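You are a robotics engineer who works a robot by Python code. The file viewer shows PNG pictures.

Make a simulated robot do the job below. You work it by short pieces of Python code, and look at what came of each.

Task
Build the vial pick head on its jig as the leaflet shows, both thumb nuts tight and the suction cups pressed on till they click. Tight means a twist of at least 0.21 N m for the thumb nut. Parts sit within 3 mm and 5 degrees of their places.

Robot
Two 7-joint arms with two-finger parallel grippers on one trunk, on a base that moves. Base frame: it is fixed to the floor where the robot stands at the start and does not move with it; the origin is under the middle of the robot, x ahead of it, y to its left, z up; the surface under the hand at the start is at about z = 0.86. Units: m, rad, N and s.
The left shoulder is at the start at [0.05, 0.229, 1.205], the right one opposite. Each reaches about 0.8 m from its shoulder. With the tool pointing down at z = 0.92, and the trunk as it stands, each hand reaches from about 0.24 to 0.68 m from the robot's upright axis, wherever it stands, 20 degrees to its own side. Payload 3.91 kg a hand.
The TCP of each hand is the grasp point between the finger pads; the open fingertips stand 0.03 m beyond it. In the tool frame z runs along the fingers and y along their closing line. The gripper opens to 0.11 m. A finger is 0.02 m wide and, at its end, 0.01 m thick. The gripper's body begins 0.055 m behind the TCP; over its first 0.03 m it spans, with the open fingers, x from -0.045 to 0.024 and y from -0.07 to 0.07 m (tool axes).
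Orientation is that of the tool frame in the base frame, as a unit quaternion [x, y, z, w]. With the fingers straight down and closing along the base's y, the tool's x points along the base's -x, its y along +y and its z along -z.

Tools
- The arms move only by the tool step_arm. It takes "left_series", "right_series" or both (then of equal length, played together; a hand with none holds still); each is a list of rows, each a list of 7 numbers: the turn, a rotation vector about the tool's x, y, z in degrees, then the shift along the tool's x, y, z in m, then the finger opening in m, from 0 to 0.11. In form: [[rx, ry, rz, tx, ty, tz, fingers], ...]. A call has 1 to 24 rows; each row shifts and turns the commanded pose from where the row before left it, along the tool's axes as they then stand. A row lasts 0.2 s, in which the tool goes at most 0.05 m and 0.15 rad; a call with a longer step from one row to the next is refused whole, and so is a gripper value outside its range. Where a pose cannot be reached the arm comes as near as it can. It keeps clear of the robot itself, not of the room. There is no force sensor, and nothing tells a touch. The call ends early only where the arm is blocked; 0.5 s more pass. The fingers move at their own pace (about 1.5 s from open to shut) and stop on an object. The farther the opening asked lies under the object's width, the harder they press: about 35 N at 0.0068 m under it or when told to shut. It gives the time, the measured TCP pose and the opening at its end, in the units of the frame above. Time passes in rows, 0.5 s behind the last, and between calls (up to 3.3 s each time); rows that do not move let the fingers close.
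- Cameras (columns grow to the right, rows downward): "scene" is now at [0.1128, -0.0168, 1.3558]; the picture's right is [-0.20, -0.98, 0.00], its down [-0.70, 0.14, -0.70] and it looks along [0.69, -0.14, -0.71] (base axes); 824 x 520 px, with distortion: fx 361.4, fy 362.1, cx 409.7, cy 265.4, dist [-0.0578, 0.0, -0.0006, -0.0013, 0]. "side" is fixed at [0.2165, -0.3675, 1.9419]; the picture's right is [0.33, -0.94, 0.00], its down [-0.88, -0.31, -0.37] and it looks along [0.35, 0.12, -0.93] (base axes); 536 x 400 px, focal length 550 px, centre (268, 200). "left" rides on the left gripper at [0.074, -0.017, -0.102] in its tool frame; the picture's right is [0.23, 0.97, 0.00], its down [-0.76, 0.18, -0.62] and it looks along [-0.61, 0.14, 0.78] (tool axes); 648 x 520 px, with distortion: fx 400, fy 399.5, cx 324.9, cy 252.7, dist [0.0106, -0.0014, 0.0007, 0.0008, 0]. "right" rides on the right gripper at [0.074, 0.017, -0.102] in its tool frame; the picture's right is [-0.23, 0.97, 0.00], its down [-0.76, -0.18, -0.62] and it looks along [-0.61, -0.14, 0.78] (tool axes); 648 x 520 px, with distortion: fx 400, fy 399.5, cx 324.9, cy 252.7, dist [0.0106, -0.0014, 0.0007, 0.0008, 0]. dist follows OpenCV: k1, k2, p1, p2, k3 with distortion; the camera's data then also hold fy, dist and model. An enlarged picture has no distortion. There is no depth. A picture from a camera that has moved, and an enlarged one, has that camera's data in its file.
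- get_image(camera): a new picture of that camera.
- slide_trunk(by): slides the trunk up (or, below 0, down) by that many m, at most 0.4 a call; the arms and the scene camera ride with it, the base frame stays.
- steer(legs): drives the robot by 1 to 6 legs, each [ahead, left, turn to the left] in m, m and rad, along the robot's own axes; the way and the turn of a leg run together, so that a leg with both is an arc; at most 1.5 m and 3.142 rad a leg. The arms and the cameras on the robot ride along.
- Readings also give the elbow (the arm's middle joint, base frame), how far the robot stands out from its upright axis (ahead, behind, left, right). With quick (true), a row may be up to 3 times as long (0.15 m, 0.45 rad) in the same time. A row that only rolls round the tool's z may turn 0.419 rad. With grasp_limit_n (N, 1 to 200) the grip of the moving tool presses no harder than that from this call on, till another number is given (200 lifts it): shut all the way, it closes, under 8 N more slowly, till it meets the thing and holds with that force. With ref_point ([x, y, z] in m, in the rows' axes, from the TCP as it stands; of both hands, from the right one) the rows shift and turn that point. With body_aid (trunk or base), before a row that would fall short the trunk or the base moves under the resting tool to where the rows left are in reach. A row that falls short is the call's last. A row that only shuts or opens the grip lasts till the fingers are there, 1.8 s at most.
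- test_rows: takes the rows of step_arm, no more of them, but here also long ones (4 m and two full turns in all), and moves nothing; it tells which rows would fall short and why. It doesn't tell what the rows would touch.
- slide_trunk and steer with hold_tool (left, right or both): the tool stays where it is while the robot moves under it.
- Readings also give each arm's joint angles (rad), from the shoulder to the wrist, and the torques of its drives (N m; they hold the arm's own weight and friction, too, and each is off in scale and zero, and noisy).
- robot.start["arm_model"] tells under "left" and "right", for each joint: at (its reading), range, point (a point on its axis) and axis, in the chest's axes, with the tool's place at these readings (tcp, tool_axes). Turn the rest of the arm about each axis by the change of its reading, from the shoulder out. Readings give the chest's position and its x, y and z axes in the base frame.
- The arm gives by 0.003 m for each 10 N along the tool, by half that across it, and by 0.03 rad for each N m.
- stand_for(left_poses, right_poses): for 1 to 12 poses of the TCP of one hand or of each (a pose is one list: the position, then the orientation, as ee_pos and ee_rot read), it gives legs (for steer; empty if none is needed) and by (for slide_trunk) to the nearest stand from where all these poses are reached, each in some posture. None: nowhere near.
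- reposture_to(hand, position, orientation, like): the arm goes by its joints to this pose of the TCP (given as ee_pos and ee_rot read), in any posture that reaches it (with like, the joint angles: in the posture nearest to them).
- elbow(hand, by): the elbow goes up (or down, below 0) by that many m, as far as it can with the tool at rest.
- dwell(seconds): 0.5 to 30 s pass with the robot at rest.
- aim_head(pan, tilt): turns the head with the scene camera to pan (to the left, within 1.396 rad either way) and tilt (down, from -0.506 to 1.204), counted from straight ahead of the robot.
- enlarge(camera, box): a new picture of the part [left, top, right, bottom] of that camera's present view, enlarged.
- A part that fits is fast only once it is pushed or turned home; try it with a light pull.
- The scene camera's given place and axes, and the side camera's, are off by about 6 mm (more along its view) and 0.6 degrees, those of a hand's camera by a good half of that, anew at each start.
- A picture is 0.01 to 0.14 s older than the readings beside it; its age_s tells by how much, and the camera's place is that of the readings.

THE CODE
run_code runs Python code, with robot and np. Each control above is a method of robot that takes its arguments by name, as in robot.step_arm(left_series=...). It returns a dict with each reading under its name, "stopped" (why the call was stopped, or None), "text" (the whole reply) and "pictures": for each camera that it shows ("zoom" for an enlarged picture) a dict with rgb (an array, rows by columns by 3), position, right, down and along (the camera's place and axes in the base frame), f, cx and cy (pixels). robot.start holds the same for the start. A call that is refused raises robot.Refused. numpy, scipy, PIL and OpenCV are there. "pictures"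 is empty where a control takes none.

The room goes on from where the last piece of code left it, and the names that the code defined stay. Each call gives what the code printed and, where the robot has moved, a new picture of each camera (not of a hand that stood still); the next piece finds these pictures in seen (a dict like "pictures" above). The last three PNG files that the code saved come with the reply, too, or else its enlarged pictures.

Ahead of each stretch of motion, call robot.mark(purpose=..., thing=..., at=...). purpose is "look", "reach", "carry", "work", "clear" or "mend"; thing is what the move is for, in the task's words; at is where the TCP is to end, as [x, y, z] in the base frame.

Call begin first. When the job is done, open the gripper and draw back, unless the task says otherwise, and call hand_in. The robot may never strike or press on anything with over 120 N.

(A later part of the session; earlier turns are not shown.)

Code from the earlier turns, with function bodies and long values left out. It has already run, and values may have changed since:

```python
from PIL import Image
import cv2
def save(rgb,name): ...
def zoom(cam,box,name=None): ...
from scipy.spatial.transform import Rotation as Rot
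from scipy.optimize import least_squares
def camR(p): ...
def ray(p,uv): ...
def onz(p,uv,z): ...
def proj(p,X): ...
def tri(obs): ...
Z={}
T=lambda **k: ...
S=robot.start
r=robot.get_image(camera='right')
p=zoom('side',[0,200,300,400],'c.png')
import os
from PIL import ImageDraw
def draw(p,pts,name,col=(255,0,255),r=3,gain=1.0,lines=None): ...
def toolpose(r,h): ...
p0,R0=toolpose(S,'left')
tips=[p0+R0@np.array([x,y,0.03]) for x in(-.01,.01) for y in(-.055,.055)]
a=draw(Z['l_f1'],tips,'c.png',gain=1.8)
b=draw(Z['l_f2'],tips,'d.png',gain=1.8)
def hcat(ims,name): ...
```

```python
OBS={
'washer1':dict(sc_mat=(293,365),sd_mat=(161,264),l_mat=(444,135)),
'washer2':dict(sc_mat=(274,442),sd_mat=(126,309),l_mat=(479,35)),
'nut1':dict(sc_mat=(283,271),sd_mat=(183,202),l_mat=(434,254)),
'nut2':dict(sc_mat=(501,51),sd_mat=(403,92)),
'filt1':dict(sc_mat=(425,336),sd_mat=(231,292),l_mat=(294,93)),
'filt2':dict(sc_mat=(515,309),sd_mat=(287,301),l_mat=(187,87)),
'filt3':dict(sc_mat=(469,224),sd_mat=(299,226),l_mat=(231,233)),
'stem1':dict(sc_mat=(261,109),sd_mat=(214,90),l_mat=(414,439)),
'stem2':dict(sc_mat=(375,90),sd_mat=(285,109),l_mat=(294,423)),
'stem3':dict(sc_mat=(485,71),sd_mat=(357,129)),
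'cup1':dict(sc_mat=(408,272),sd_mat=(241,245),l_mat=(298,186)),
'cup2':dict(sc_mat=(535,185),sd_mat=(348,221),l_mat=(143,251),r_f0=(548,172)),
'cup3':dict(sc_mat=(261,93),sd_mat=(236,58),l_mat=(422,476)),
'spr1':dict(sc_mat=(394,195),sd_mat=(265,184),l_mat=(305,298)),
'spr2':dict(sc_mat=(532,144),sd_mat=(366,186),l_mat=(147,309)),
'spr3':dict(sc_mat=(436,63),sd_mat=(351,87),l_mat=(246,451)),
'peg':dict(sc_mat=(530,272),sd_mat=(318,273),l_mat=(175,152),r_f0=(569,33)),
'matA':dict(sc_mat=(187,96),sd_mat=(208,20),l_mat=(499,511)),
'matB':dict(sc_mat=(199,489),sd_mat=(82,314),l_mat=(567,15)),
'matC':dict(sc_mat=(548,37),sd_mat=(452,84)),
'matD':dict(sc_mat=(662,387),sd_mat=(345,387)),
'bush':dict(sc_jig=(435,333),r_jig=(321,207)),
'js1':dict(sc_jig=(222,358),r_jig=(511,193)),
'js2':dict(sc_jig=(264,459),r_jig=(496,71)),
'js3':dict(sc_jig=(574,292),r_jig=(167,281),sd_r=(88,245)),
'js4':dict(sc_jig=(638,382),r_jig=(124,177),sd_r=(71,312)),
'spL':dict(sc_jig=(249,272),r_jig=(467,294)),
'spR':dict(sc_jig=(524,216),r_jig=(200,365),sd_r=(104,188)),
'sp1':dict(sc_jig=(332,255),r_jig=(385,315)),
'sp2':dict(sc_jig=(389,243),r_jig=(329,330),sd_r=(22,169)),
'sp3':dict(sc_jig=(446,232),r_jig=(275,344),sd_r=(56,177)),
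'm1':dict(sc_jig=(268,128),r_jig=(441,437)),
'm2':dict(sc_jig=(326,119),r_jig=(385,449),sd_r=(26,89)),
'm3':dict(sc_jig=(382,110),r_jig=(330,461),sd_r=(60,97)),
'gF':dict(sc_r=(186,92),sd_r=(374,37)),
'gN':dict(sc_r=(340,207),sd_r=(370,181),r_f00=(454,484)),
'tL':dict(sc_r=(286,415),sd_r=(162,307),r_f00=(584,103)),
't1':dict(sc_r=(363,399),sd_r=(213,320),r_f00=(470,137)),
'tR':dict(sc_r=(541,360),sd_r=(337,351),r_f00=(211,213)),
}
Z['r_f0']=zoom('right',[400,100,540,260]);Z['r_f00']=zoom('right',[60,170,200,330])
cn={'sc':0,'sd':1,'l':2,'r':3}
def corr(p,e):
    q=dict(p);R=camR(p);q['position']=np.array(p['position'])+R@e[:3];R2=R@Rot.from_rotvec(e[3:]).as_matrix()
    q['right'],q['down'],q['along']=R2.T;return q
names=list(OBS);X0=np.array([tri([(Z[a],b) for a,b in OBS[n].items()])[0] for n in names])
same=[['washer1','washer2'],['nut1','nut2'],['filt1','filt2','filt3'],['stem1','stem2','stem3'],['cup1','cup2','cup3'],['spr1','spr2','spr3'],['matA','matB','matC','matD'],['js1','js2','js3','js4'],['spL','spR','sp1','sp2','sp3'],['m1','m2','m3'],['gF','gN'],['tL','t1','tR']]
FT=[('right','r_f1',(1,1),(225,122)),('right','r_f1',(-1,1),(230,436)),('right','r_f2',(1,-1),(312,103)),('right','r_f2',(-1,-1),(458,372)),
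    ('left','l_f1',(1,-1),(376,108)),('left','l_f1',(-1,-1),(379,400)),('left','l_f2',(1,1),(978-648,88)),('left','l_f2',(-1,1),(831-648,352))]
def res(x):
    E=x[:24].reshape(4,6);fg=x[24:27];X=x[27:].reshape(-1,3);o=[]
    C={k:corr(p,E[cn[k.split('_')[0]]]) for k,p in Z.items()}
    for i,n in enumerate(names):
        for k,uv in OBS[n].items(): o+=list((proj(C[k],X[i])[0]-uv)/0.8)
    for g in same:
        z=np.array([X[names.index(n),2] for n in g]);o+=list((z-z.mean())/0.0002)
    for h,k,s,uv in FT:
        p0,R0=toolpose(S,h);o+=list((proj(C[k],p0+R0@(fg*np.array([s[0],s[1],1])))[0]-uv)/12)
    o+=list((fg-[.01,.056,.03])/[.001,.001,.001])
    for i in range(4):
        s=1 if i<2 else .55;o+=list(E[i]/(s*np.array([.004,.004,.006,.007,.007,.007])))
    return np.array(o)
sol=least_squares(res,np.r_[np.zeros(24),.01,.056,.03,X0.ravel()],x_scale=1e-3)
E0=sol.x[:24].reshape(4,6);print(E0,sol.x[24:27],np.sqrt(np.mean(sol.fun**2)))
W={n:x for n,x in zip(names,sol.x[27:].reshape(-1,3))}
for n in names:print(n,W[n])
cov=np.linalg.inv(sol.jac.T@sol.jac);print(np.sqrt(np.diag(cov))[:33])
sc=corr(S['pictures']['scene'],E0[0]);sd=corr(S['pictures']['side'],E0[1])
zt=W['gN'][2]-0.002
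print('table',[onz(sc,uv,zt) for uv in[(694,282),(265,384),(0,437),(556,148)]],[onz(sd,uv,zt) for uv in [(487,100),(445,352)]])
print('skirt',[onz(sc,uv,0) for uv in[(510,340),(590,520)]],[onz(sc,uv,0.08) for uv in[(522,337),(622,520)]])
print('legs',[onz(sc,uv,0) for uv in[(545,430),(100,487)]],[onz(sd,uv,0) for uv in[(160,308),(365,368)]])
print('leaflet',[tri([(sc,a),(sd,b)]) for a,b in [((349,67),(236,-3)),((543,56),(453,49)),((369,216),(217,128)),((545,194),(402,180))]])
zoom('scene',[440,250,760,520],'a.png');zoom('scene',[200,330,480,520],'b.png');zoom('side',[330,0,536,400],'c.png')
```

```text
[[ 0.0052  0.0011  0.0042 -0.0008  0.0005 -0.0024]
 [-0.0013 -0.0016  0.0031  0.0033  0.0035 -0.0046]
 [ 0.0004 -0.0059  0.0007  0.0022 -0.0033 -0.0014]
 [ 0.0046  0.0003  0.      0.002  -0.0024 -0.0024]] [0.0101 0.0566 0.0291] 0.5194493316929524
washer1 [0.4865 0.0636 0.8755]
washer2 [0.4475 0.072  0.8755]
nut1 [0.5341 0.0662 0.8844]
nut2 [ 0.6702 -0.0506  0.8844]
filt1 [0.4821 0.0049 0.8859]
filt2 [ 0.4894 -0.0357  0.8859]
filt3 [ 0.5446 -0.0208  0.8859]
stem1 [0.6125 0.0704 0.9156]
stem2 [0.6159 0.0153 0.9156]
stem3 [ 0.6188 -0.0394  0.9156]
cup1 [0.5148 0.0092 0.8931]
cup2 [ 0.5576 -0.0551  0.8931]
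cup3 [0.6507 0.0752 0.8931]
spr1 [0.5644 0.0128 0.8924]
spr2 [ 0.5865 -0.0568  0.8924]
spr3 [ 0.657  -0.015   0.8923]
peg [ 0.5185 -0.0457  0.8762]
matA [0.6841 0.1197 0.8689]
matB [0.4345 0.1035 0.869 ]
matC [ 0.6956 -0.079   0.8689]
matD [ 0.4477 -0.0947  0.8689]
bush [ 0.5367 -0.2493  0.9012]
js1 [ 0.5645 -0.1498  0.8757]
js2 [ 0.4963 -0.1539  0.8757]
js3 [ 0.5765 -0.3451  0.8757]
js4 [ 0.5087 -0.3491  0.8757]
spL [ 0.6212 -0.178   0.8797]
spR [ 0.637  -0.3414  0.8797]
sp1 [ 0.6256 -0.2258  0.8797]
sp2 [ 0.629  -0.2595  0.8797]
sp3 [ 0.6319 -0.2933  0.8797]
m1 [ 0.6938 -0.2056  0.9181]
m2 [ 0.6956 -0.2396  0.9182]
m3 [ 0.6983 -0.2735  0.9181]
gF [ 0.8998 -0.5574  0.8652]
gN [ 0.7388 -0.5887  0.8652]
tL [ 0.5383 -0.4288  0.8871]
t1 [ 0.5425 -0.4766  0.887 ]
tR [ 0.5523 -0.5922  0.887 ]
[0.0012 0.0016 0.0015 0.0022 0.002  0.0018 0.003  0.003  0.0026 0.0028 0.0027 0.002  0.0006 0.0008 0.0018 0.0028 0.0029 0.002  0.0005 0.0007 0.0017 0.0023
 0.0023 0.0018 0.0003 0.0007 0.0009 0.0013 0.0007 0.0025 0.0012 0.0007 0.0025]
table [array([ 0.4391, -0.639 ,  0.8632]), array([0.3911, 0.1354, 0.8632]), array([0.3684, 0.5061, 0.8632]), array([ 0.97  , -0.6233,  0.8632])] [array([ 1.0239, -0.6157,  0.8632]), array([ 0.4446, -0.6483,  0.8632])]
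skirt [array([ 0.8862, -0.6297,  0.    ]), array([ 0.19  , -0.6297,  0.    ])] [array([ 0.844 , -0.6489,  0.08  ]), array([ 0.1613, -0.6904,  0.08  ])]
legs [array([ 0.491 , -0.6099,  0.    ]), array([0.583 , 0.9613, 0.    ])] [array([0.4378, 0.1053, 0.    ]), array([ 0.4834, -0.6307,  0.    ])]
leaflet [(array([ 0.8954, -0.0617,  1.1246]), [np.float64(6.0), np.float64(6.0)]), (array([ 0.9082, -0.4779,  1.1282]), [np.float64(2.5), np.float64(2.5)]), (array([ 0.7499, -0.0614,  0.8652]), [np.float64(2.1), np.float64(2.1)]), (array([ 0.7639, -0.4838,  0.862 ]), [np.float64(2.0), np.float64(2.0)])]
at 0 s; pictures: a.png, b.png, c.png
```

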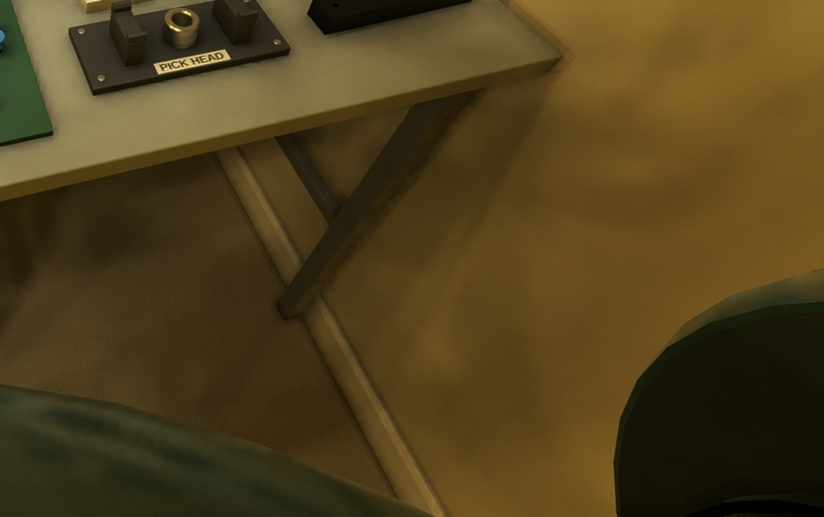

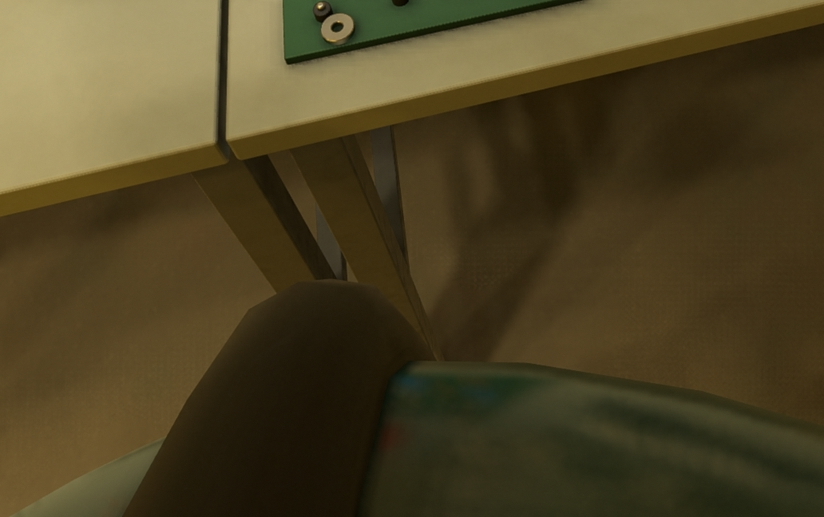

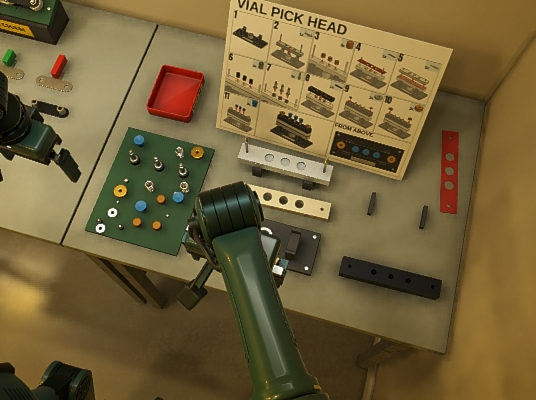

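```python
Z['sc_w']=zoom('scene',[480,320,660,520]);Z['sd_w']=zoom('side',[340,320,450,400]);Z['sd_c']=zoom('side',[440,0,536,160])
def enh(p,name,lo=1,hi=99):
    a=p['rgb'].astype(float);g=a.mean(2);l,h=np.percentile(g,[lo,hi]);im=Image.fromarray(np.clip((a-l*.7)/(h*1.2-l*.7)*255,0,255).astype(np.uint8));im.save(name);return im
enh(Z['sc_w'],'a.png');enh(Z['sd_w'],'b.png');enh(Z['sd_c'],'c.png')
```

```text
at 0 s; pictures: a.png, b.png, c.png
```

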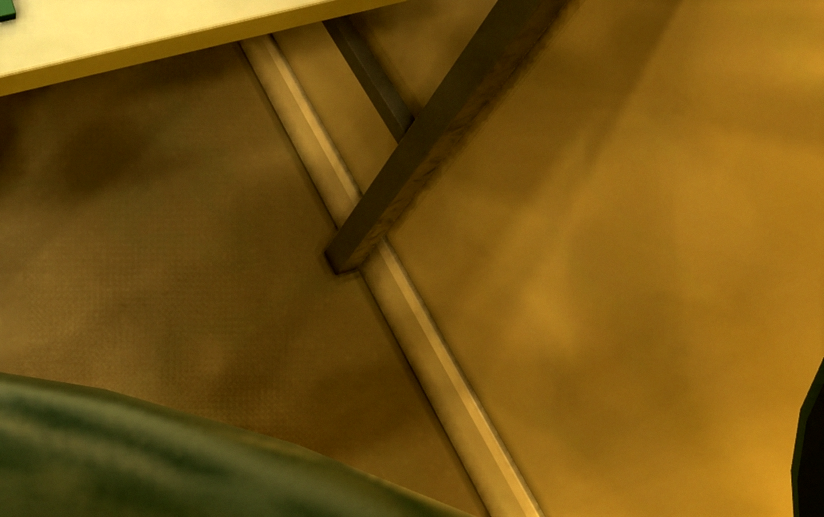

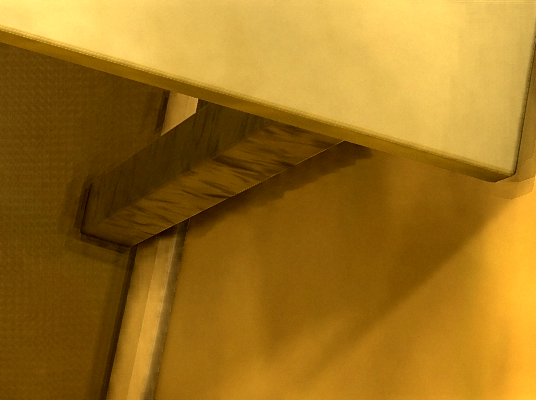

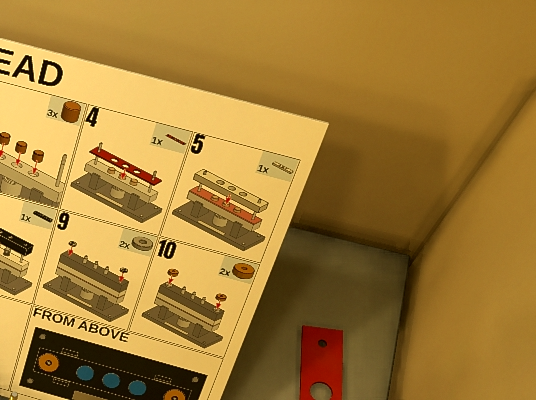

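```python
a=corr(Z['sc_w'],E0[0]);b=corr(Z['sd_w'],E0[1]);c=corr(Z['sd_c'],E0[1])
print('floor line',onz(a,(240,42),0),onz(a,(490,515),0),onz(b,(169,92),0),onz(b,(107,399),0))
for z in (.06,.07,.08,.1):
    print(z,'front',onz(a,(262,37),z),onz(a,(530,516),z),onz(b,(128,399),z),'back',onz(a,(271,35),z),onz(a,(542,515),z),onz(b,(198,99),z),onz(b,(144,399),z))
print('leg',onz(a,(325,253),0),onz(a,(336,272),0),onz(b,(82,234),0),onz(b,(130,248),0))
print('table corner',onz(b,(514,172),zt),onz(c,(409,256),zt),onz(c,(388,399),zt))
for z in(.87,.9,.95,1.0,1.05,1.1,1.15):print(z,onz(c,(413,256),z),onz(c,(535,88),z))
print('leaf',tri([(c,(328,122)),(corr(zoom('scene',[345,50,555,220]),E0[0]),(686,20))]))
Z['sc_g']=zoom('scene',[520,0,760,180]);Z['sc_gl']=zoom('scene',[60,0,320,240]);Z['sd_gl']=zoom('side',[0,70,140,220])
enh(Z['sc_g'],'a.png');enh(Z['sc_gl'],'b.png');enh(Z['sd_gl'],'c.png')
```

```text
floor line [ 0.9017 -0.6186  0.    ] [ 0.1732 -0.6612 -0.    ] [ 0.5946 -0.6341  0.    ] [ 0.3823 -0.6487  0.    ]
0.06 front [ 0.869  -0.6345  0.06  ] [ 0.1602 -0.68    0.06  ] [ 0.3819 -0.653   0.06  ] back [ 0.8698 -0.6519  0.06  ] [ 0.1582 -0.695   0.06  ] [ 0.5851 -0.6459  0.06  ] [ 0.3854 -0.663   0.06  ]
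0.07 front [ 0.8631 -0.6297  0.07  ] [ 0.1598 -0.6749  0.07  ] [ 0.381  -0.6515  0.07  ] back [ 0.864 -0.647  0.07 ] [ 0.1579 -0.6897  0.07  ] [ 0.5831 -0.6444  0.07  ] [ 0.3845 -0.6614  0.07  ]
0.08 front [ 0.8573 -0.625   0.08  ] [ 0.1595 -0.6698  0.08  ] [ 0.3801 -0.65    0.08  ] back [ 0.8581 -0.6421  0.08  ] [ 0.1575 -0.6845  0.08  ] [ 0.5812 -0.6429  0.08  ] [ 0.3836 -0.6599  0.08  ]
0.1 front [ 0.8456 -0.6155  0.1   ] [ 0.1588 -0.6597  0.1   ] [ 0.3784 -0.6469  0.1   ] back [ 0.8464 -0.6324  0.1   ] [ 0.1568 -0.6741  0.1   ] [ 0.5773 -0.6399  0.1   ] [ 0.3819 -0.6567  0.1   ]
leg [ 0.5167 -0.6015  0.    ] [ 0.4873 -0.6052  0.    ] [ 0.4807 -0.6027  0.    ] [ 0.4828 -0.6368  0.    ]
table corner [ 0.4427 -0.6497  0.8632] [ 1.0163 -0.6131  0.8632] [ 0.8669 -0.624   0.8632]
0.87 [ 1.0125 -0.6149  0.87  ] [ 1.2363 -0.6888  0.87  ]
0.9 [ 0.9902 -0.6079  0.9   ] [ 1.2077 -0.6797  0.9   ]
0.95 [ 0.9531 -0.5963  0.95  ] [ 1.1602 -0.6646  0.95  ]
1.0 [ 0.916  -0.5846  1.    ] [ 1.1126 -0.6495  1.    ]
1.05 [ 0.8789 -0.5729  1.05  ] [ 1.065  -0.6344  1.05  ]
1.1 [ 0.8418 -0.5613  1.1   ] [ 1.0174 -0.6193  1.1   ]
1.15 [ 0.8046 -0.5496  1.15  ] [ 0.9699 -0.6041  1.15  ]
leaf (array([ 0.9107, -0.4767,  1.127 ]), [np.float64(1.2), np.float64(1.2)])
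at 0 s; pictures: a.png, b.png, c.png
```

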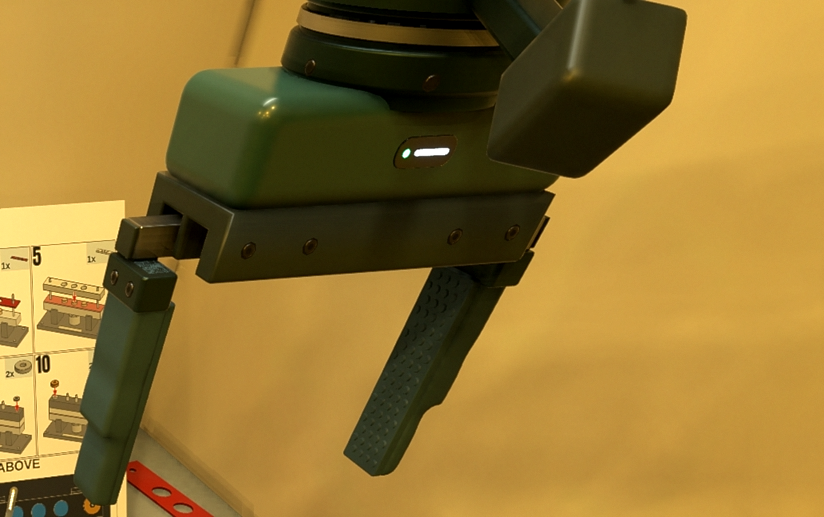

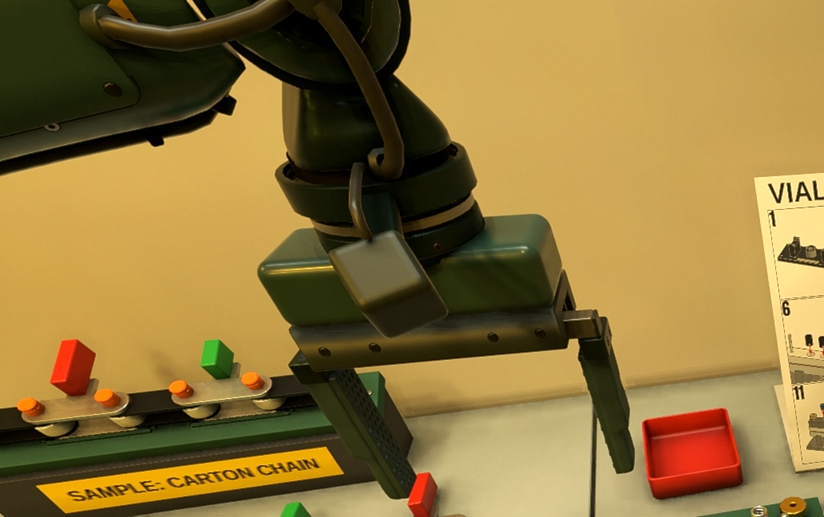

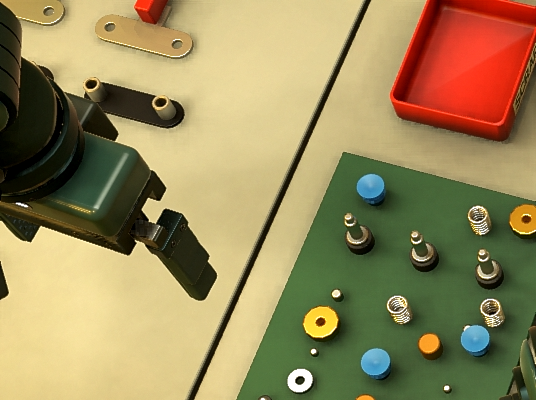

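```python
def Rdown(yaw_deg):
    # yaw 0: tool x -> -X (camera towards robot), y -> +Y
    return Rot.from_euler('z',yaw_deg,degrees=True).as_matrix()@np.diag([-1.,1,-1])
def pose(p,R): return [float(v) for v in p]+[float(v) for v in Rot.from_matrix(R).as_quat()]
gas=pose([.79,-.565,.893],Rdown(11));jig=pose([.5367,-.2493,.96],Rdown(93.5));man=pose([.6956,-.24,.94],Rdown(93.5));top=pose([.545,-.51,.90],Rdown(95))
for ps in ([gas],[gas,jig,man,top]):
    print(robot.stand_for(right_poses=ps)['text'])
print(robot.stand_for(right_poses=[gas,jig,man,top],left_poses=[pose([.45,.07,.9],Rdown(0)),pose([.67,-.05,.9],Rdown(0)),pose([.5367,-.2493,1.0],Rdown(0)),pose([.54,-.33,1.0],Rdown(0))])['text'])
print(robot.stand_for(right_poses=[jig,man,pose([.45,.07,.9],Rdown(0)),pose([.65,.075,.9],Rdown(0))])['text'])
p=zoom('side',[0,300,220,400],'a.png');p2=zoom('scene',[100,400,824,520],'b.png')
for z in (0,.2,.4,.8,1.0,1.1,1.2):print(z,onz(sd,(158,396),z),onz(sc,(300,437),z),onz(sc,(450,475),z))
g=corr(Z['sc_g'],E0[0]);p0,R0=toolpose(S,'right')
for uv in[(211,282),(527,258),(234,209),(555,194)]:
    o,d=ray(g,uv);o=R0.T@(o-p0);d=R0.T@d
    print([o+d*(x-o[0])/d[0] for x in(.018,.021,.024)])
```

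```text
legs: [[0.225, -0.225, 0.0], [0.0, 0.0, 0.262]]
by: 0.0
legs: [[0.225, -0.225, 0.0], [0.0, 0.0, 0.262]]
by: 0.0
legs: [[0.225, -0.225, 0.0], [0.0, 0.0, 0.262]]
by: 0.0
legs: [[0.075, 0.075, 0.0], [0.0, 0.0, 0.524]]
by: 0.0
0 [ 0.1674 -0.0059  0.    ] [0.6442 0.2741 0.    ] [ 0.418  -0.2258  0.    ]
0.2 [ 0.1726 -0.043   0.2   ] [0.5658 0.2303 0.2   ] [ 0.373  -0.1957  0.2   ]
0.4 [ 0.1779 -0.08    0.4   ] [0.4873 0.1864 0.4   ] [ 0.328  -0.1656  0.4   ]
0.8 [ 0.1885 -0.1542  0.8   ] [0.3304 0.0987 0.8   ] [ 0.2381 -0.1054  0.8   ]
1.0 [ 0.1938 -0.1913  1.    ] [0.252  0.0549 1.    ] [ 0.1931 -0.0753  1.    ]
1.1 [ 0.1964 -0.2098  1.1   ] [0.2127 0.033  1.1   ] [ 0.1706 -0.0602  1.1   ]
1.2 [ 0.199  -0.2283  1.2   ] [0.1735 0.011  1.2   ] [ 0.1481 -0.0452  1.2   ]
[array([ 0.018 ,  0.0503, -0.0552]), array([ 0.021 ,  0.0524, -0.0564]), array([ 0.024 ,  0.0545, -0.0575])]
[array([ 0.018 , -0.0648, -0.0554]), array([ 0.021 , -0.0614, -0.0565]), array([ 0.024 , -0.0579, -0.0577])]
[array([ 0.018 ,  0.0504, -0.0758]), array([ 0.021 ,  0.0525, -0.0767]), array([ 0.024 ,  0.0547, -0.0776])]
[array([ 0.018 , -0.062 , -0.0744]), array([ 0.021 , -0.0586, -0.0753]), array([ 0.024 , -0.0552, -0.0762])]
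at 0 s; pictures: scene, side, a.png, b.png
```

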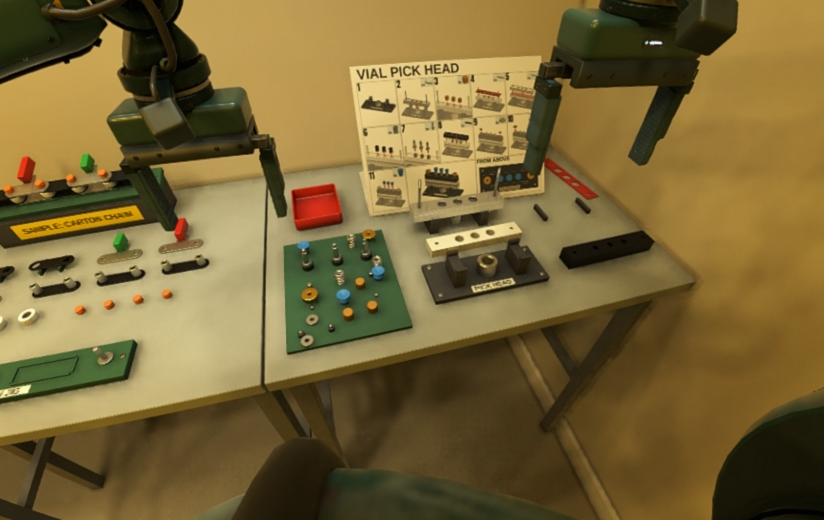

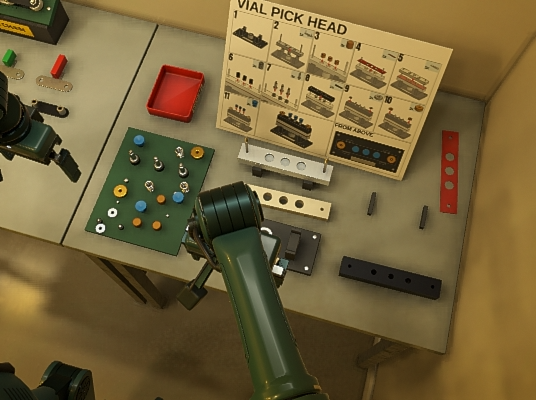

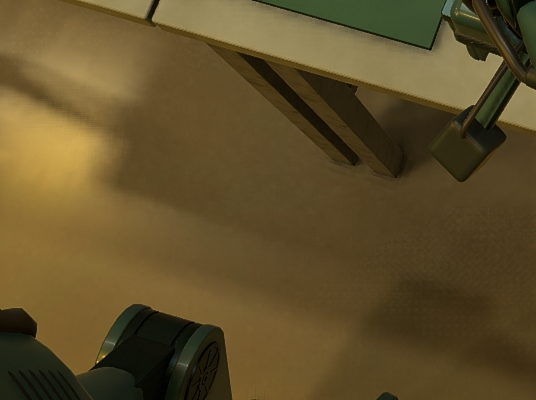

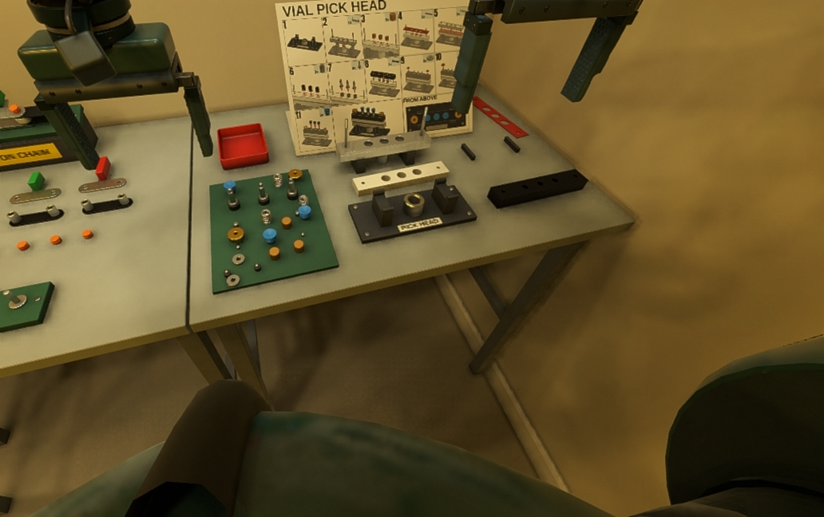

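```python
q=corr(p,E0[1])
def ony(p,uv,y):
    o,d=ray(p,uv);return o+d*(y-o[1])/d[1]
for uv in [(135,303),(175,312),(215,326),(203,370),(387,393),(20,308)]:
    print(uv,[ony(q,uv,y) for y in(.06,.03,0,-.03,-.06)])
pz=zoom('side',[20,315,130,400]);enh(pz,'a.png')
pz2=zoom('side',[110,340,400,400]);enh(pz2,'b.png')
for k in ['text']:print(robot.test_rows(right_series=[[0,0,0,-0.14,0,0.2,0.11]])[k])
```

```text
(135, 303) [array([0.1826, 0.06  , 0.8155]), array([0.1851, 0.03  , 0.8947]), array([0.1876, 0.    , 0.974 ]), array([ 0.1902, -0.03  ,  1.0533]), array([ 0.1927, -0.06  ,  1.1326])]
(175, 312) [array([0.1843, 0.06  , 0.719 ]), array([0.1868, 0.03  , 0.8051]), array([0.1892, 0.    , 0.8911]), array([ 0.1916, -0.03  ,  0.9772]), array([ 0.194 , -0.06  ,  1.0633])]
(215, 326) [array([0.1821, 0.06  , 0.5985]), array([0.1847, 0.03  , 0.693 ]), array([0.1873, 0.    , 0.7876]), array([ 0.1899, -0.03  ,  0.8822]), array([ 0.1924, -0.06  ,  0.9768])]
(203, 370) [array([0.141 , 0.06  , 0.5754]), array([0.1464, 0.03  , 0.6716]), array([0.1519, 0.    , 0.7678]), array([ 0.1574, -0.03  ,  0.864 ]), array([ 0.1629, -0.06  ,  0.9602])]
(387, 393) [array([ 0.1545,  0.06  , -0.3822]), array([ 0.159 ,  0.03  , -0.2185]), array([ 0.1635,  0.    , -0.0547]), array([ 0.1681, -0.03  ,  0.109 ]), array([ 0.1726, -0.06  ,  0.2727])]
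(20, 308) [array([0.1599, 0.06  , 1.0036]), array([0.1641, 0.03  , 1.0696]), array([0.1682, 0.    , 1.1356]), array([ 0.1723, -0.03  ,  1.2016]), array([ 0.1765, -0.06  ,  1.2676])]
every row is in reach
at 0 s; pictures: scene, side, a.png, b.png
```

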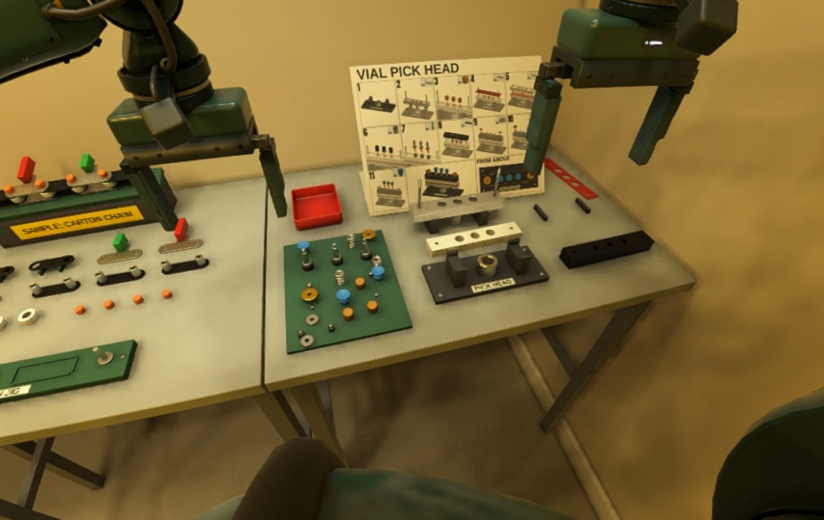

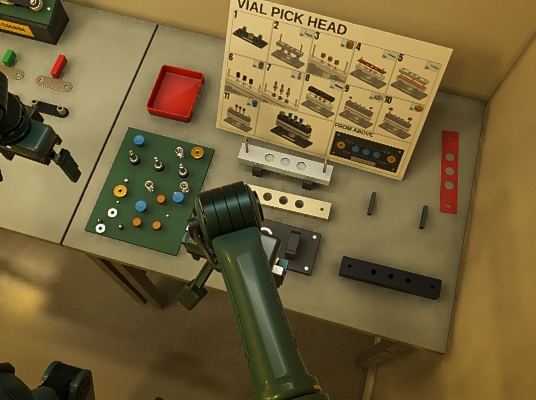

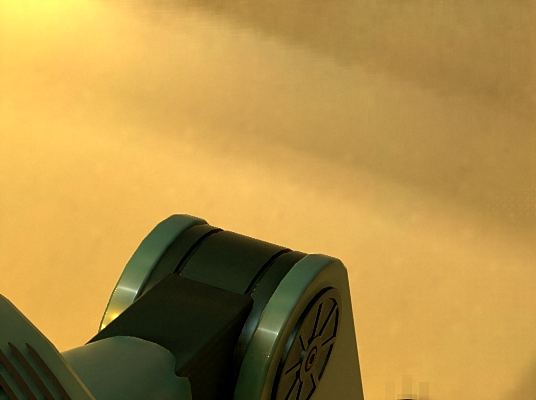

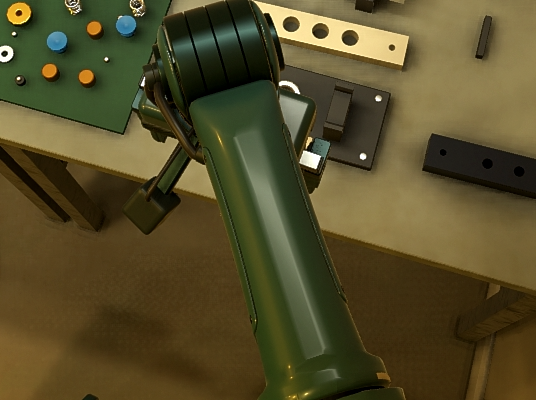

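```python
import time
AM=S['arm_model']
def fk(h,q):
    m=AM[h];R=np.eye(3);t=np.zeros(3);pts=[]
    for i in range(7):
        a=np.array(m['axis'][i]);a=a/np.linalg.norm(a);p=np.array(m['point'][i])
        pts.append(R@p+t)
        Ri=Rot.from_rotvec(a*(q[i]-m['at'][i])).as_matrix()
        t=t+R@(p-Ri@p);R=R@Ri
    return R@np.array(m['tcp'])+t,R@np.array(m['tool_axes']).T,pts
def chest(b): return np.array([b[0],b[1],b[3] if len(b)>3 else 1.2052]),Rot.from_euler('z',b[2],degrees=True).as_matrix()
def ik(h,b,P,R,q0=None,w=0.003):
    c,Rc=chest(b);q0=np.array(AM[h]['at']) if q0 is None else np.array(q0);rg=np.array(AM[h]['range'])
    def f(q):
        p,r,_=fk(h,q);return np.r_[c+Rc@p-P,0.3*Rot.from_matrix(R.T@Rc@r).as_rotvec(),w*(q-q0)]
    s=least_squares(f,np.clip(q0,rg[:,0]+.02,rg[:,1]-.02),bounds=(rg[:,0]+.01,rg[:,1]-.01))
    return s.x,np.linalg.norm(s.fun[:6]),c+Rc@fk(h,s.x)[2][3]
TR=[('man',[.6956,-.24,.94],-86.5),('jig',[.5367,-.2493,1.04],-86.5),('jig',[.5367,-.2493,.95],-86.5),('gas',[.79,-.56,.893],11),('gas',[.80,-.56,.893],-169),('top',[.545,-.51,.90],-85),('jigHi',[.5367,-.2493,1.08],-86.5)]
TM=[('wash',[.4475,.072,.90],None),('nut2',[.67,-.05,.90],None),('cup3',[.65,.075,.91],None),('studR',[.542,-.331,1.02],None),('studL',[.532,-.168,1.02],None)]
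for b in [(.17,-.17,15),(.18,-.15,10),(.18,-.12,15),(.16,-.12,20),(.18,-.2,5)]:
    print('base',b);q=None
    for n,P,y in TR+[(n,P,-86.5) for n,P,_ in TM]:
        q0=np.array(AM['right']['at']);q0[6]-=np.radians(y-b[2])
        q,e,el=ik('right',b,np.array(P),Rdown(y),q0);print('  R',n,np.round(q,2),round(e,4),np.round(el,3))
    for n,P,_ in TM:
        q0=np.array(AM['left']['at']);q0[6]+=np.radians(93.5-b[2])
        q,e,el=ik('left',b,np.array(P),Rdown(93.5),q0);print('  L',n,np.round(q,2),round(e,4),np.round(el,3))
```

```text
base (0.17, -0.17, 15)
  R man [-1.14  2.56  0.72  1.69 -1.23  0.94 -0.52] 0.015 [ 0.558 -0.469  1.302]
  R jig [-0.66  2.56  0.64  2.28 -1.12  0.92 -0.19] 0.0001 [ 0.488 -0.489  1.405]
  R jig [-0.98  2.56  0.64  2.26 -1.5   0.84  0.04] 0.0001 [ 0.541 -0.475  1.339]
  R gas [-1.14  2.16  0.43  1.28 -1.12  0.89 -2.99] 0.0422 [ 0.508 -0.578  1.263]
  R gas [-1.14  2.43  0.01  1.11 -0.38  0.8  -0.33] 0.025 [ 0.544 -0.516  1.285]
  R top [-0.38  2.1  -0.45  2.17 -1.56  0.6  -0.82] 0.0001 [ 0.417 -0.622  1.338]
  R jigHi [-0.53  2.56  0.64  2.26 -0.96  0.99 -0.29] 0.0001 [ 0.462 -0.496  1.425]
  R wash [-1.14  2.56  1.03  2.29 -1.52  0.78  0.23] 0.257 [ 0.558 -0.466  1.307]
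  R nut2 [-1.14  2.56  0.86  1.9  -1.37  0.81 -0.24] 0.1612 [ 0.558 -0.467  1.304]
  R cup3 [-1.14  2.56  0.98  1.95 -1.38  0.79 -0.14] 0.2529 [ 0.558 -0.466  1.306]
  R studR [-0.54  2.29  0.38  2.36 -1.29  0.96 -0.34] 0.0001 [ 0.456 -0.566  1.377]
  R studL [-1.14  2.56  1.14  2.16 -1.36  1.21  0.09] 0.0117 [ 0.557 -0.465  1.309]
  L wash [ 1.44  0.83 -1.86  2.21 -1.88  1.32 -0.35] 0.0001 [0.316 0.33  1.17 ]
  L nut2 [ 1.45  0.07 -1.78  1.13 -1.58  1.32 -0.7 ] 0.0001 [0.456 0.147 1.165]
  L cup3 [ 1.49  0.41 -1.78  1.34 -1.59  1.32 -0.83] 0.0 [0.412 0.242 1.176]
  L studR [ 1.59 -0.39 -1.57  1.28 -1.56  1.5  -0.1 ] 0.0368 [0.464 0.004 1.21 ]
  L studL [ 1.69 -0.01 -1.67  1.67 -1.46  1.46 -0.11] 0.0 [0.462 0.123 1.24 ]
base (0.18, -0.15, 10)
  R man [-1.14  2.56  0.76  1.73 -1.25  0.95 -0.55] 0.0299 [ 0.541 -0.481  1.303]
  R jig [-0.71  2.56  0.71  2.27 -1.14  0.96 -0.22] 0.0001 [ 0.479 -0.493  1.397]
  R jig [-1.03  2.56  0.71  2.25 -1.52  0.89 -0.01] 0.0001 [ 0.529 -0.484  1.328]
  R gas [-1.14  2.26  0.4   1.29 -1.09  0.85 -2.99] 0.0549 [ 0.499 -0.564  1.273]
  R gas [-1.14  2.51  0.    1.12 -0.34  0.78 -0.36] 0.0377 [ 0.534 -0.505  1.291]
  R top [-0.43  2.03 -0.3   2.13 -1.56  0.71 -0.9 ] 0.0001 [ 0.39  -0.63   1.318]
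  R jigHi [-0.58  2.56  0.71  2.25 -0.99  1.02 -0.32] 0.0001 [ 0.453 -0.497  1.418]
  R wash [-1.14  2.56  1.04  2.33 -1.53  0.77  0.2 ] 0.2646 [ 0.54  -0.479  1.307]
  R nut2 [-1.14  2.56  0.89  1.94 -1.39  0.81 -0.26] 0.1747 [ 0.541 -0.48   1.305]
  R cup3 [-1.14  2.56  1.    2.01 -1.4   0.78 -0.16] 0.2658 [ 0.54  -0.479  1.307]
  R studR [-0.57  2.35  0.41  2.34 -1.26  0.93 -0.41] 0.0001 [ 0.441 -0.555  1.383]
  R studL [-1.14  2.56  1.16  2.18 -1.37  1.2   0.03] 0.0212 [ 0.54  -0.478  1.31 ]
  L wash [ 1.42  0.89 -1.87  2.31 -1.93  1.33 -0.21] 0.0001 [0.352 0.346 1.168]
  L nut2 [ 1.46  0.18 -1.79  1.29 -1.61  1.31 -0.56] 0.0 [0.484 0.174 1.167]
  L cup3 [ 1.49  0.53 -1.79  1.51 -1.62  1.31 -0.7 ] 0.0 [0.436 0.271 1.179]
  L studR [ 1.59 -0.39 -1.57  1.26 -1.56  1.52 -0.04] 0.0276 [ 0.488 -0.002  1.21 ]
  L studL [ 1.69  0.03 -1.67  1.73 -1.47  1.46  0.  ] 0.0 [0.495 0.129 1.24 ]
base (0.18, -0.12, 15)
  R man [-1.04  2.56  0.53  1.74 -1.14  0.84 -0.62] 0.0 [ 0.558 -0.425  1.324]
  R jig [-0.52  2.42  0.47  2.39 -1.17  0.93 -0.27] 0.0001 [ 0.468 -0.485  1.404]
  R jig [-0.89  2.39  0.51  2.36 -1.59  0.85 -0.02] 0.0001 [ 0.527 -0.476  1.338]
  R gas [-1.14  2.04  0.49  1.29 -1.26  0.94 -2.99] 0.0542 [ 0.495 -0.555  1.25 ]
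  R gas [-1.14  2.33  0.01  1.05 -0.41  0.83 -0.41] 0.0257 [ 0.542 -0.492  1.276]
  R top [-0.32  2.17 -0.66  2.11 -1.36  0.45 -1.11] 0.0001 [ 0.42  -0.564  1.358]
  R jigHi [-0.4   2.4   0.5   2.36 -1.02  1.03 -0.36] 0.0001 [ 0.444 -0.496  1.415]
  R wash [-1.14  2.56  1.    2.33 -1.55  0.8   0.27] 0.2188 [ 0.568 -0.416  1.307]
  R nut2 [-1.14  2.56  0.82  1.9  -1.37  0.83 -0.24] 0.1216 [ 0.568 -0.418  1.304]
  R cup3 [-1.14  2.56  0.95  1.96 -1.39  0.81 -0.14] 0.2109 [ 0.568 -0.417  1.306]
  R studR [-0.32  2.08  0.16  2.41 -1.37  1.09 -0.45] 0.0001 [ 0.422 -0.571  1.346]
  R studL [-0.88  2.56  0.85  2.28 -1.28  1.01  0.03] 0.0001 [ 0.536 -0.426  1.364]
  L wash [ 1.41  0.68 -1.84  2.23 -1.91  1.36 -0.17] 0.0001 [0.363 0.352 1.159]
  L nut2 [ 1.45 -0.03 -1.79  1.11 -1.59  1.32 -0.61] 0.0001 [0.473 0.165 1.163]
  L cup3 [ 1.48  0.33 -1.78  1.39 -1.61  1.32 -0.7 ] 0.0 [0.435 0.271 1.175]
  L studR [ 1.58 -0.39 -1.57  1.33 -1.57  1.43 -0.05] 0.0766 [0.474 0.054 1.209]
  L studL [ 1.7  -0.16 -1.66  1.57 -1.45  1.46 -0.06] 0.0 [0.477 0.126 1.241]
base (0.16, -0.12, 20)
  R man [-1.    2.46  0.45  1.74 -1.13  0.84 -0.65] 0.0 [ 0.553 -0.42   1.324]
  R jig [-0.45  2.28  0.38  2.39 -1.22  1.01 -0.27] 0.0001 [ 0.465 -0.497  1.384]
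  R jig [-0.83  2.26  0.42  2.36 -1.6   0.89 -0.06] 0.0001 [ 0.518 -0.482  1.33 ]
  R gas [-1.14  1.91  0.53  1.25 -1.32  0.98 -2.99] 0.0567 [ 0.488 -0.551  1.237]
  R gas [-1.14  2.23  0.01  0.99 -0.44  0.87 -0.43] 0.0233 [ 0.539 -0.488  1.266]
  R top [-0.25  2.19 -0.81  2.08 -1.25  0.4  -1.22] 0.0001 [ 0.426 -0.545  1.364]
  R jigHi [-0.33  2.27  0.41  2.36 -1.08  1.11 -0.34] 0.0 [ 0.444 -0.507  1.394]
  R wash [-1.14  2.56  0.97  2.27 -1.54  0.81  0.3 ] 0.1924 [ 0.572 -0.382  1.306]
  R nut2 [-1.14  2.56  0.76  1.83 -1.33  0.83 -0.26] 0.0951 [ 0.573 -0.384  1.303]
  R cup3 [-1.14  2.56  0.91  1.89 -1.36  0.82 -0.14] 0.1823 [ 0.572 -0.382  1.305]
  R studR [-0.12  2.16 -0.12  2.4  -1.31  0.98 -0.53] 0.0001 [ 0.411 -0.548  1.372]
  R studL [-0.72  2.56  0.63  2.29 -1.2   0.89 -0.05] 0.0001 [ 0.516 -0.406  1.393]
  L wash [ 1.42  0.55 -1.82  2.09 -1.85  1.35 -0.27] 0.0001 [0.334 0.341 1.16 ]
  L nut2 [ 1.43 -0.24 -1.79  0.81 -1.55  1.34 -0.8 ] 0.0001 [0.435 0.125 1.158]
  L cup3 [ 1.47  0.14 -1.77  1.15 -1.57  1.33 -0.84] 0.0 [0.409 0.241 1.171]
  L studR [ 1.58 -0.39 -1.57  1.35 -1.58  1.39 -0.12] 0.1037 [0.437 0.079 1.207]
  L studL [ 1.69 -0.27 -1.67  1.41 -1.43  1.46 -0.19] 0.0 [0.437 0.116 1.239]
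base (0.18, -0.2, 5)
  R man [-1.14  2.56  0.88  1.81 -1.31  0.93 -0.51] 0.095 [ 0.511 -0.56   1.305]
  R jig [-1.14  2.56  1.22  2.15 -1.32  1.27 -0.08] 0.0162 [ 0.51  -0.557  1.311]
  R jig [-1.14  2.56  0.93  2.2  -1.5   0.99 -0.07] 0.0456 [ 0.511 -0.56   1.305]
  R gas [-1.14  2.53  0.33  1.3  -0.88  0.77 -2.99] 0.0569 [ 0.506 -0.575  1.295]
  R gas [-1.14  2.56  0.24  1.21 -0.63  0.78 -0.11] 0.054 [ 0.509 -0.569  1.296]
  R top [-0.85  2.08  0.25  2.14 -1.64  0.84 -0.7 ] 0.0001 [ 0.402 -0.681  1.292]
  R jigHi [-1.14  2.56  1.34  2.11 -1.25  1.39 -0.09] 0.0094 [ 0.509 -0.557  1.313]
  R wash [-1.14  2.56  1.09  2.35 -1.51  0.73  0.14] 0.3279 [ 0.51  -0.558  1.308]
  R nut2 [-1.14  2.56  0.96  2.   -1.4   0.78 -0.27] 0.2439 [ 0.51  -0.559  1.306]
  R cup3 [-1.14  2.56  1.05  2.06 -1.41  0.73 -0.18] 0.3372 [ 0.51  -0.559  1.308]
  R studR [-0.8   2.56  0.71  2.22 -1.21  0.95 -0.31] 0.0001 [ 0.463 -0.566  1.38 ]
  R studL [-1.14  2.56  1.21  2.18 -1.35  1.13 -0.05] 0.0877 [ 0.51  -0.558  1.31 ]
  L wash [ 1.45  1.2  -1.93  2.37 -1.95  1.28 -0.36] 0.0001 [0.313 0.324 1.183]
  L nut2 [ 1.47  0.44 -1.8   1.46 -1.63  1.3  -0.56] 0.0 [0.485 0.172 1.172]
  L cup3 [ 1.5   0.78 -1.81  1.6  -1.63  1.29 -0.76] 0.0 [0.425 0.256 1.185]
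  L studR [ 1.69 -0.24 -1.67  1.4  -1.43  1.47  0.03] 0.0 [ 0.512 -0.033  1.238]
  L studL [ 1.69  0.3  -1.67  1.93 -1.49  1.47  0.03] 0.0 [0.503 0.13  1.239]
at 0 s; pictures: none, as the robot has not moved
```

```python
P0,R0r=toolpose(S,'right')
for seed in ([1.855,.541,1.585,1.63,1.318,1.688,2.0],[1.855,.541,-1.585,1.63,-1.318,1.688,-2.0],[1.855,.541,-1.585,1.63,1.318,1.688,-2.0],[1.855,.541,1.585,1.63,-1.318,1.688,-2.0]):
    q,e,el=ik('right',(0,0,0),P0,R0r,seed);print(np.round(q,2),e,el)
```

```text
[ 2.76 -0.39  2.56  1.82  0.59  1.29  2.46] 0.028770918361777757 [ 0.1725 -0.1209  1.4694]
[ 1.99  1.   -1.49  1.88 -1.21  1.9  -2.19] 2.3543765371394397e-05 [ 0.2182 -0.4786  1.2822]
[ 2.36  0.96 -1.96  1.88 -1.08  1.71 -2.28] 8.251728557889584e-05 [ 0.1902 -0.4732  1.3364]
[ 2.76 -0.39  2.56  1.82 -2.56 -1.29 -0.68] 0.02872331300482175 [ 0.1724 -0.1209  1.4695]
at 0 s; pictures: none, as the robot has not moved
```

```python
def ik(h,b,P,R,q0=None,w=0.003):
    c,Rc=chest(b);q0=np.array(AM[h]['at']) if q0 is None else np.array(q0,float);rg=np.array(AM[h]['range'])
    def f(q):
        p,r,_=fk(h,q);return np.r_[c+Rc@p-P,0.3*Rot.from_matrix(R.T@Rc@r).as_rotvec(),w*(q-q0)]
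    s=least_squares(f,np.clip(q0,rg[:,0]+.02,rg[:,1]-.02),bounds=(rg[:,0]+.01,rg[:,1]-.01))
    return s.x,np.linalg.norm(s.fun[:6]),c+Rc@fk(h,s.x)[2][3]
for b in [(.18,-.17,10),(.18,-.12,15),(.18,-.1,10),(.18,-.2,5),(.18,-.14,20)]:
    print('base',b);q=None
    for n,P,y in TR+[(n,P,-86.5) for n,P,_ in TM]:
        q0=np.array([1.99,.6,-1.6,1.8,-1.3,1.6,-2.2]);q0[6]-=np.radians(y-b[2])
        q,e,el=ik('right',b,np.array(P),Rdown(y),q0);print('  R',n,np.round(q,2),round(e,4),np.round(el,3))
```

```text
base (0.18, -0.17, 10)
  R man [ 1.6   0.6  -1.85  1.58 -1.55  1.31 -0.48] 0.0 [ 0.559 -0.497  1.207]
  R jig [ 1.83  0.78 -1.76  2.24 -1.43  1.45 -0.02] 0.0 [ 0.528 -0.548  1.262]
  R jig [ 1.62  0.76 -1.86  2.22 -1.7   1.34  0.01] 0.0001 [ 0.538 -0.542  1.21 ]
  R gas [ 1.41  1.   -1.72  1.11 -1.57  1.25 -2.99] 0.0262 [ 0.491 -0.602  1.172]
  R gas [ 1.43  0.89 -1.8   0.86 -1.41  1.26 -0.07] 0.0001 [ 0.513 -0.576  1.172]
  R top [ 1.58  1.61 -2.    2.16 -1.82  1.22 -0.89] 0.0001 [ 0.33  -0.691  1.197]
  R jigHi [ 1.92  0.78 -1.71  2.22 -1.31  1.51 -0.05] 0.0 [ 0.522 -0.549  1.283]
  R wash [ 1.48 -0.38 -1.88  1.33 -1.59  1.29  0.26] 0.0001 [ 0.521 -0.207  1.174]
  R nut2 [ 1.48  0.02 -1.84  1.13 -1.53  1.29 -0.34] 0.0001 [ 0.571 -0.322  1.173]
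  R cup3 [ 1.35 -0.39 -1.58  0.6  -1.75  1.42 -0.45] 0.0118 [ 0.513 -0.205  1.143]
  R studR [ 1.8   1.09 -1.81  2.33 -1.51  1.48 -0.24] 0.0 [ 0.47  -0.622  1.237]
  R studL [ 1.77  0.48 -1.76  2.08 -1.46  1.4   0.12] 0.0 [ 0.565 -0.463  1.259]
base (0.18, -0.12, 15)
  R man [ 1.62  0.88 -1.88  1.74 -1.58  1.3  -0.51] 0.0 [ 0.552 -0.492  1.21 ]
  R jig [ 1.85  1.1  -1.77  2.39 -1.45  1.51 -0.11] 0.0 [ 0.504 -0.548  1.245]
  R jig [ 1.64  1.08 -1.91  2.36 -1.75  1.35 -0.07] 0.0001 [ 0.514 -0.541  1.21 ]
  R gas [ 1.44  1.21 -1.8   1.19 -1.57  1.2  -2.99] 0.0458 [ 0.483 -0.569  1.184]
  R gas [ 1.41  1.07 -1.8   0.82 -1.37  1.25 -0.2 ] 0.0002 [ 0.514 -0.539  1.174]
  R top [ 1.55  1.86 -1.97  2.11 -1.79  1.21 -1.11] 0.0001 [ 0.296 -0.639  1.199]
  R jigHi [ 1.94  1.1  -1.71  2.36 -1.32  1.59 -0.12] 0.0 [ 0.501 -0.548  1.26 ]
  R wash [ 1.48 -0.13 -1.86  1.64 -1.68  1.3   0.43] 0.0001 [ 0.565 -0.192  1.172]
  R nut2 [ 1.51  0.32 -1.86  1.43 -1.59  1.26 -0.25] 0.0 [ 0.597 -0.327  1.182]
  R cup3 [ 1.49 -0.08 -1.83  1.02 -1.51  1.31 -0.27] 0.0001 [ 0.571 -0.205  1.175]
  R studR [ 1.81  1.44 -1.8   2.41 -1.54  1.55 -0.4 ] 0.0001 [ 0.424 -0.607  1.215]
  R studL [ 1.79  0.77 -1.78  2.28 -1.49  1.43  0.11] 0.0 [ 0.563 -0.464  1.252]
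base (0.18, -0.1, 10)
  R man [ 1.61  0.79 -1.87  1.67 -1.57  1.3  -0.59] 0.0 [ 0.533 -0.48   1.209]
  R jig [ 1.85  1.05 -1.77  2.33 -1.45  1.5  -0.19] 0.0 [ 0.477 -0.544  1.248]
  R jig [ 1.64  1.03 -1.91  2.31 -1.73  1.34 -0.16] 0.0001 [ 0.488 -0.537  1.211]
  R gas [ 1.47  1.09 -1.84  1.13 -1.57  1.18 -2.99] 0.0589 [ 0.472 -0.551  1.184]
  R gas [ 1.38  0.87 -1.74  0.58 -1.37  1.3  -0.33] 0.0003 [ 0.515 -0.501  1.161]
  R top [ 1.58  1.74 -1.98  2.03 -1.76  1.22 -1.16] 0.0001 [ 0.289 -0.627  1.197]
  R jigHi [ 1.93  1.05 -1.71  2.31 -1.32  1.58 -0.21] 0.0 [ 0.474 -0.543  1.263]
  R wash [ 1.48 -0.16 -1.86  1.65 -1.69  1.3   0.38] 0.0001 [ 0.554 -0.197  1.171]
  R nut2 [ 1.51  0.25 -1.85  1.38 -1.58  1.27 -0.32] 0.0 [ 0.579 -0.322  1.18 ]
  R cup3 [ 1.49 -0.15 -1.83  0.99 -1.5   1.32 -0.32] 0.0001 [ 0.556 -0.201  1.174]
  R studR [ 1.81  1.36 -1.81  2.35 -1.54  1.53 -0.48] 0.0001 [ 0.402 -0.597  1.221]
  R studL [ 1.78  0.73 -1.78  2.24 -1.49  1.42  0.02] 0.0 [ 0.538 -0.466  1.253]
base (0.18, -0.2, 5)
  R man [ 1.58  0.38 -1.83  1.42 -1.53  1.32 -0.51] 0.0 [ 0.552 -0.494  1.203]
  R jig [ 1.82  0.56 -1.75  2.11 -1.41  1.43 -0.03] 0.0 [ 0.528 -0.547  1.269]
  R jig [ 1.61  0.54 -1.84  2.08 -1.67  1.34  0.01] 0.0001 [ 0.537 -0.542  1.21 ]
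  R gas [ 1.41  0.81 -1.7   1.01 -1.57  1.28 -2.99] 0.0198 [ 0.493 -0.613  1.165]
  R gas [ 1.43  0.7  -1.78  0.78 -1.43  1.28 -0.03] 0.0002 [ 0.512 -0.586  1.166]
  R top [ 1.59  1.37 -2.    2.14 -1.8   1.22 -0.76] 0.0001 [ 0.355 -0.716  1.198]
  R jigHi [ 1.91  0.56 -1.7   2.09 -1.3   1.48 -0.05] 0.0 [ 0.52  -0.549  1.293]
  R wash [ 1.13 -0.39 -1.57  1.28 -2.02  1.55  0.12] 0.0333 [ 0.489 -0.266  1.085]
  R nut2 [ 1.45 -0.23 -1.84  0.83 -1.5   1.32 -0.47] 0.0001 [ 0.535 -0.309  1.164]
  R cup3 [ 1.33 -0.39 -1.57  0.75 -1.79  1.37 -0.39] 0.0584 [ 0.508 -0.264  1.139]
  R studR [ 1.79  0.85 -1.79  2.22 -1.49  1.44 -0.19] 0.0 [ 0.484 -0.624  1.248]
  R studL [ 1.77  0.28 -1.75  1.93 -1.43  1.39  0.08] 0.0 [ 0.553 -0.464  1.261]
base (0.18, -0.14, 20)
  R man [ 1.63  0.96 -1.89  1.81 -1.6   1.3  -0.44] 0.0 [ 0.57  -0.501  1.211]
  R jig [ 1.86  1.15 -1.77  2.43 -1.45  1.52 -0.02] 0.0 [ 0.53  -0.55   1.242]
  R jig [ 1.64  1.13 -1.92  2.41 -1.77  1.35  0.02] 0.0001 [ 0.54  -0.542  1.208]
  R gas [ 1.38  1.33 -1.74  1.25 -1.57  1.21 -2.99] 0.0341 [ 0.492 -0.585  1.184]
  R gas [ 1.45  1.23 -1.86  0.99 -1.38  1.21 -0.11] 0.0001 [ 0.517 -0.565  1.185]
  R top [ 1.52  1.98 -1.96  2.18 -1.82  1.2  -1.07] 0.0001 [ 0.304 -0.649  1.204]
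  R jigHi [ 1.95  1.15 -1.7   2.41 -1.31  1.6  -0.03] 0.0 [ 0.527 -0.55   1.256]
  R wash [ 1.49 -0.1  -1.86  1.62 -1.67  1.3   0.46] 0.0001 [ 0.575 -0.187  1.173]
  R nut2 [ 1.51  0.39 -1.86  1.47 -1.59  1.26 -0.18] 0.0 [ 0.615 -0.331  1.183]
  R cup3 [ 1.49 -0.02 -1.83  1.05 -1.51  1.31 -0.21] 0.0001 [ 0.586 -0.209  1.176]
  R studR [ 1.81  1.52 -1.79  2.48 -1.55  1.57 -0.32] 0.0001 [ 0.445 -0.616  1.21 ]
  R studL [ 1.79  0.81 -1.79  2.31 -1.5   1.43  0.19] 0.0 [ 0.587 -0.461  1.251]
at 0 s; pictures: none, as the robot has not moved
```

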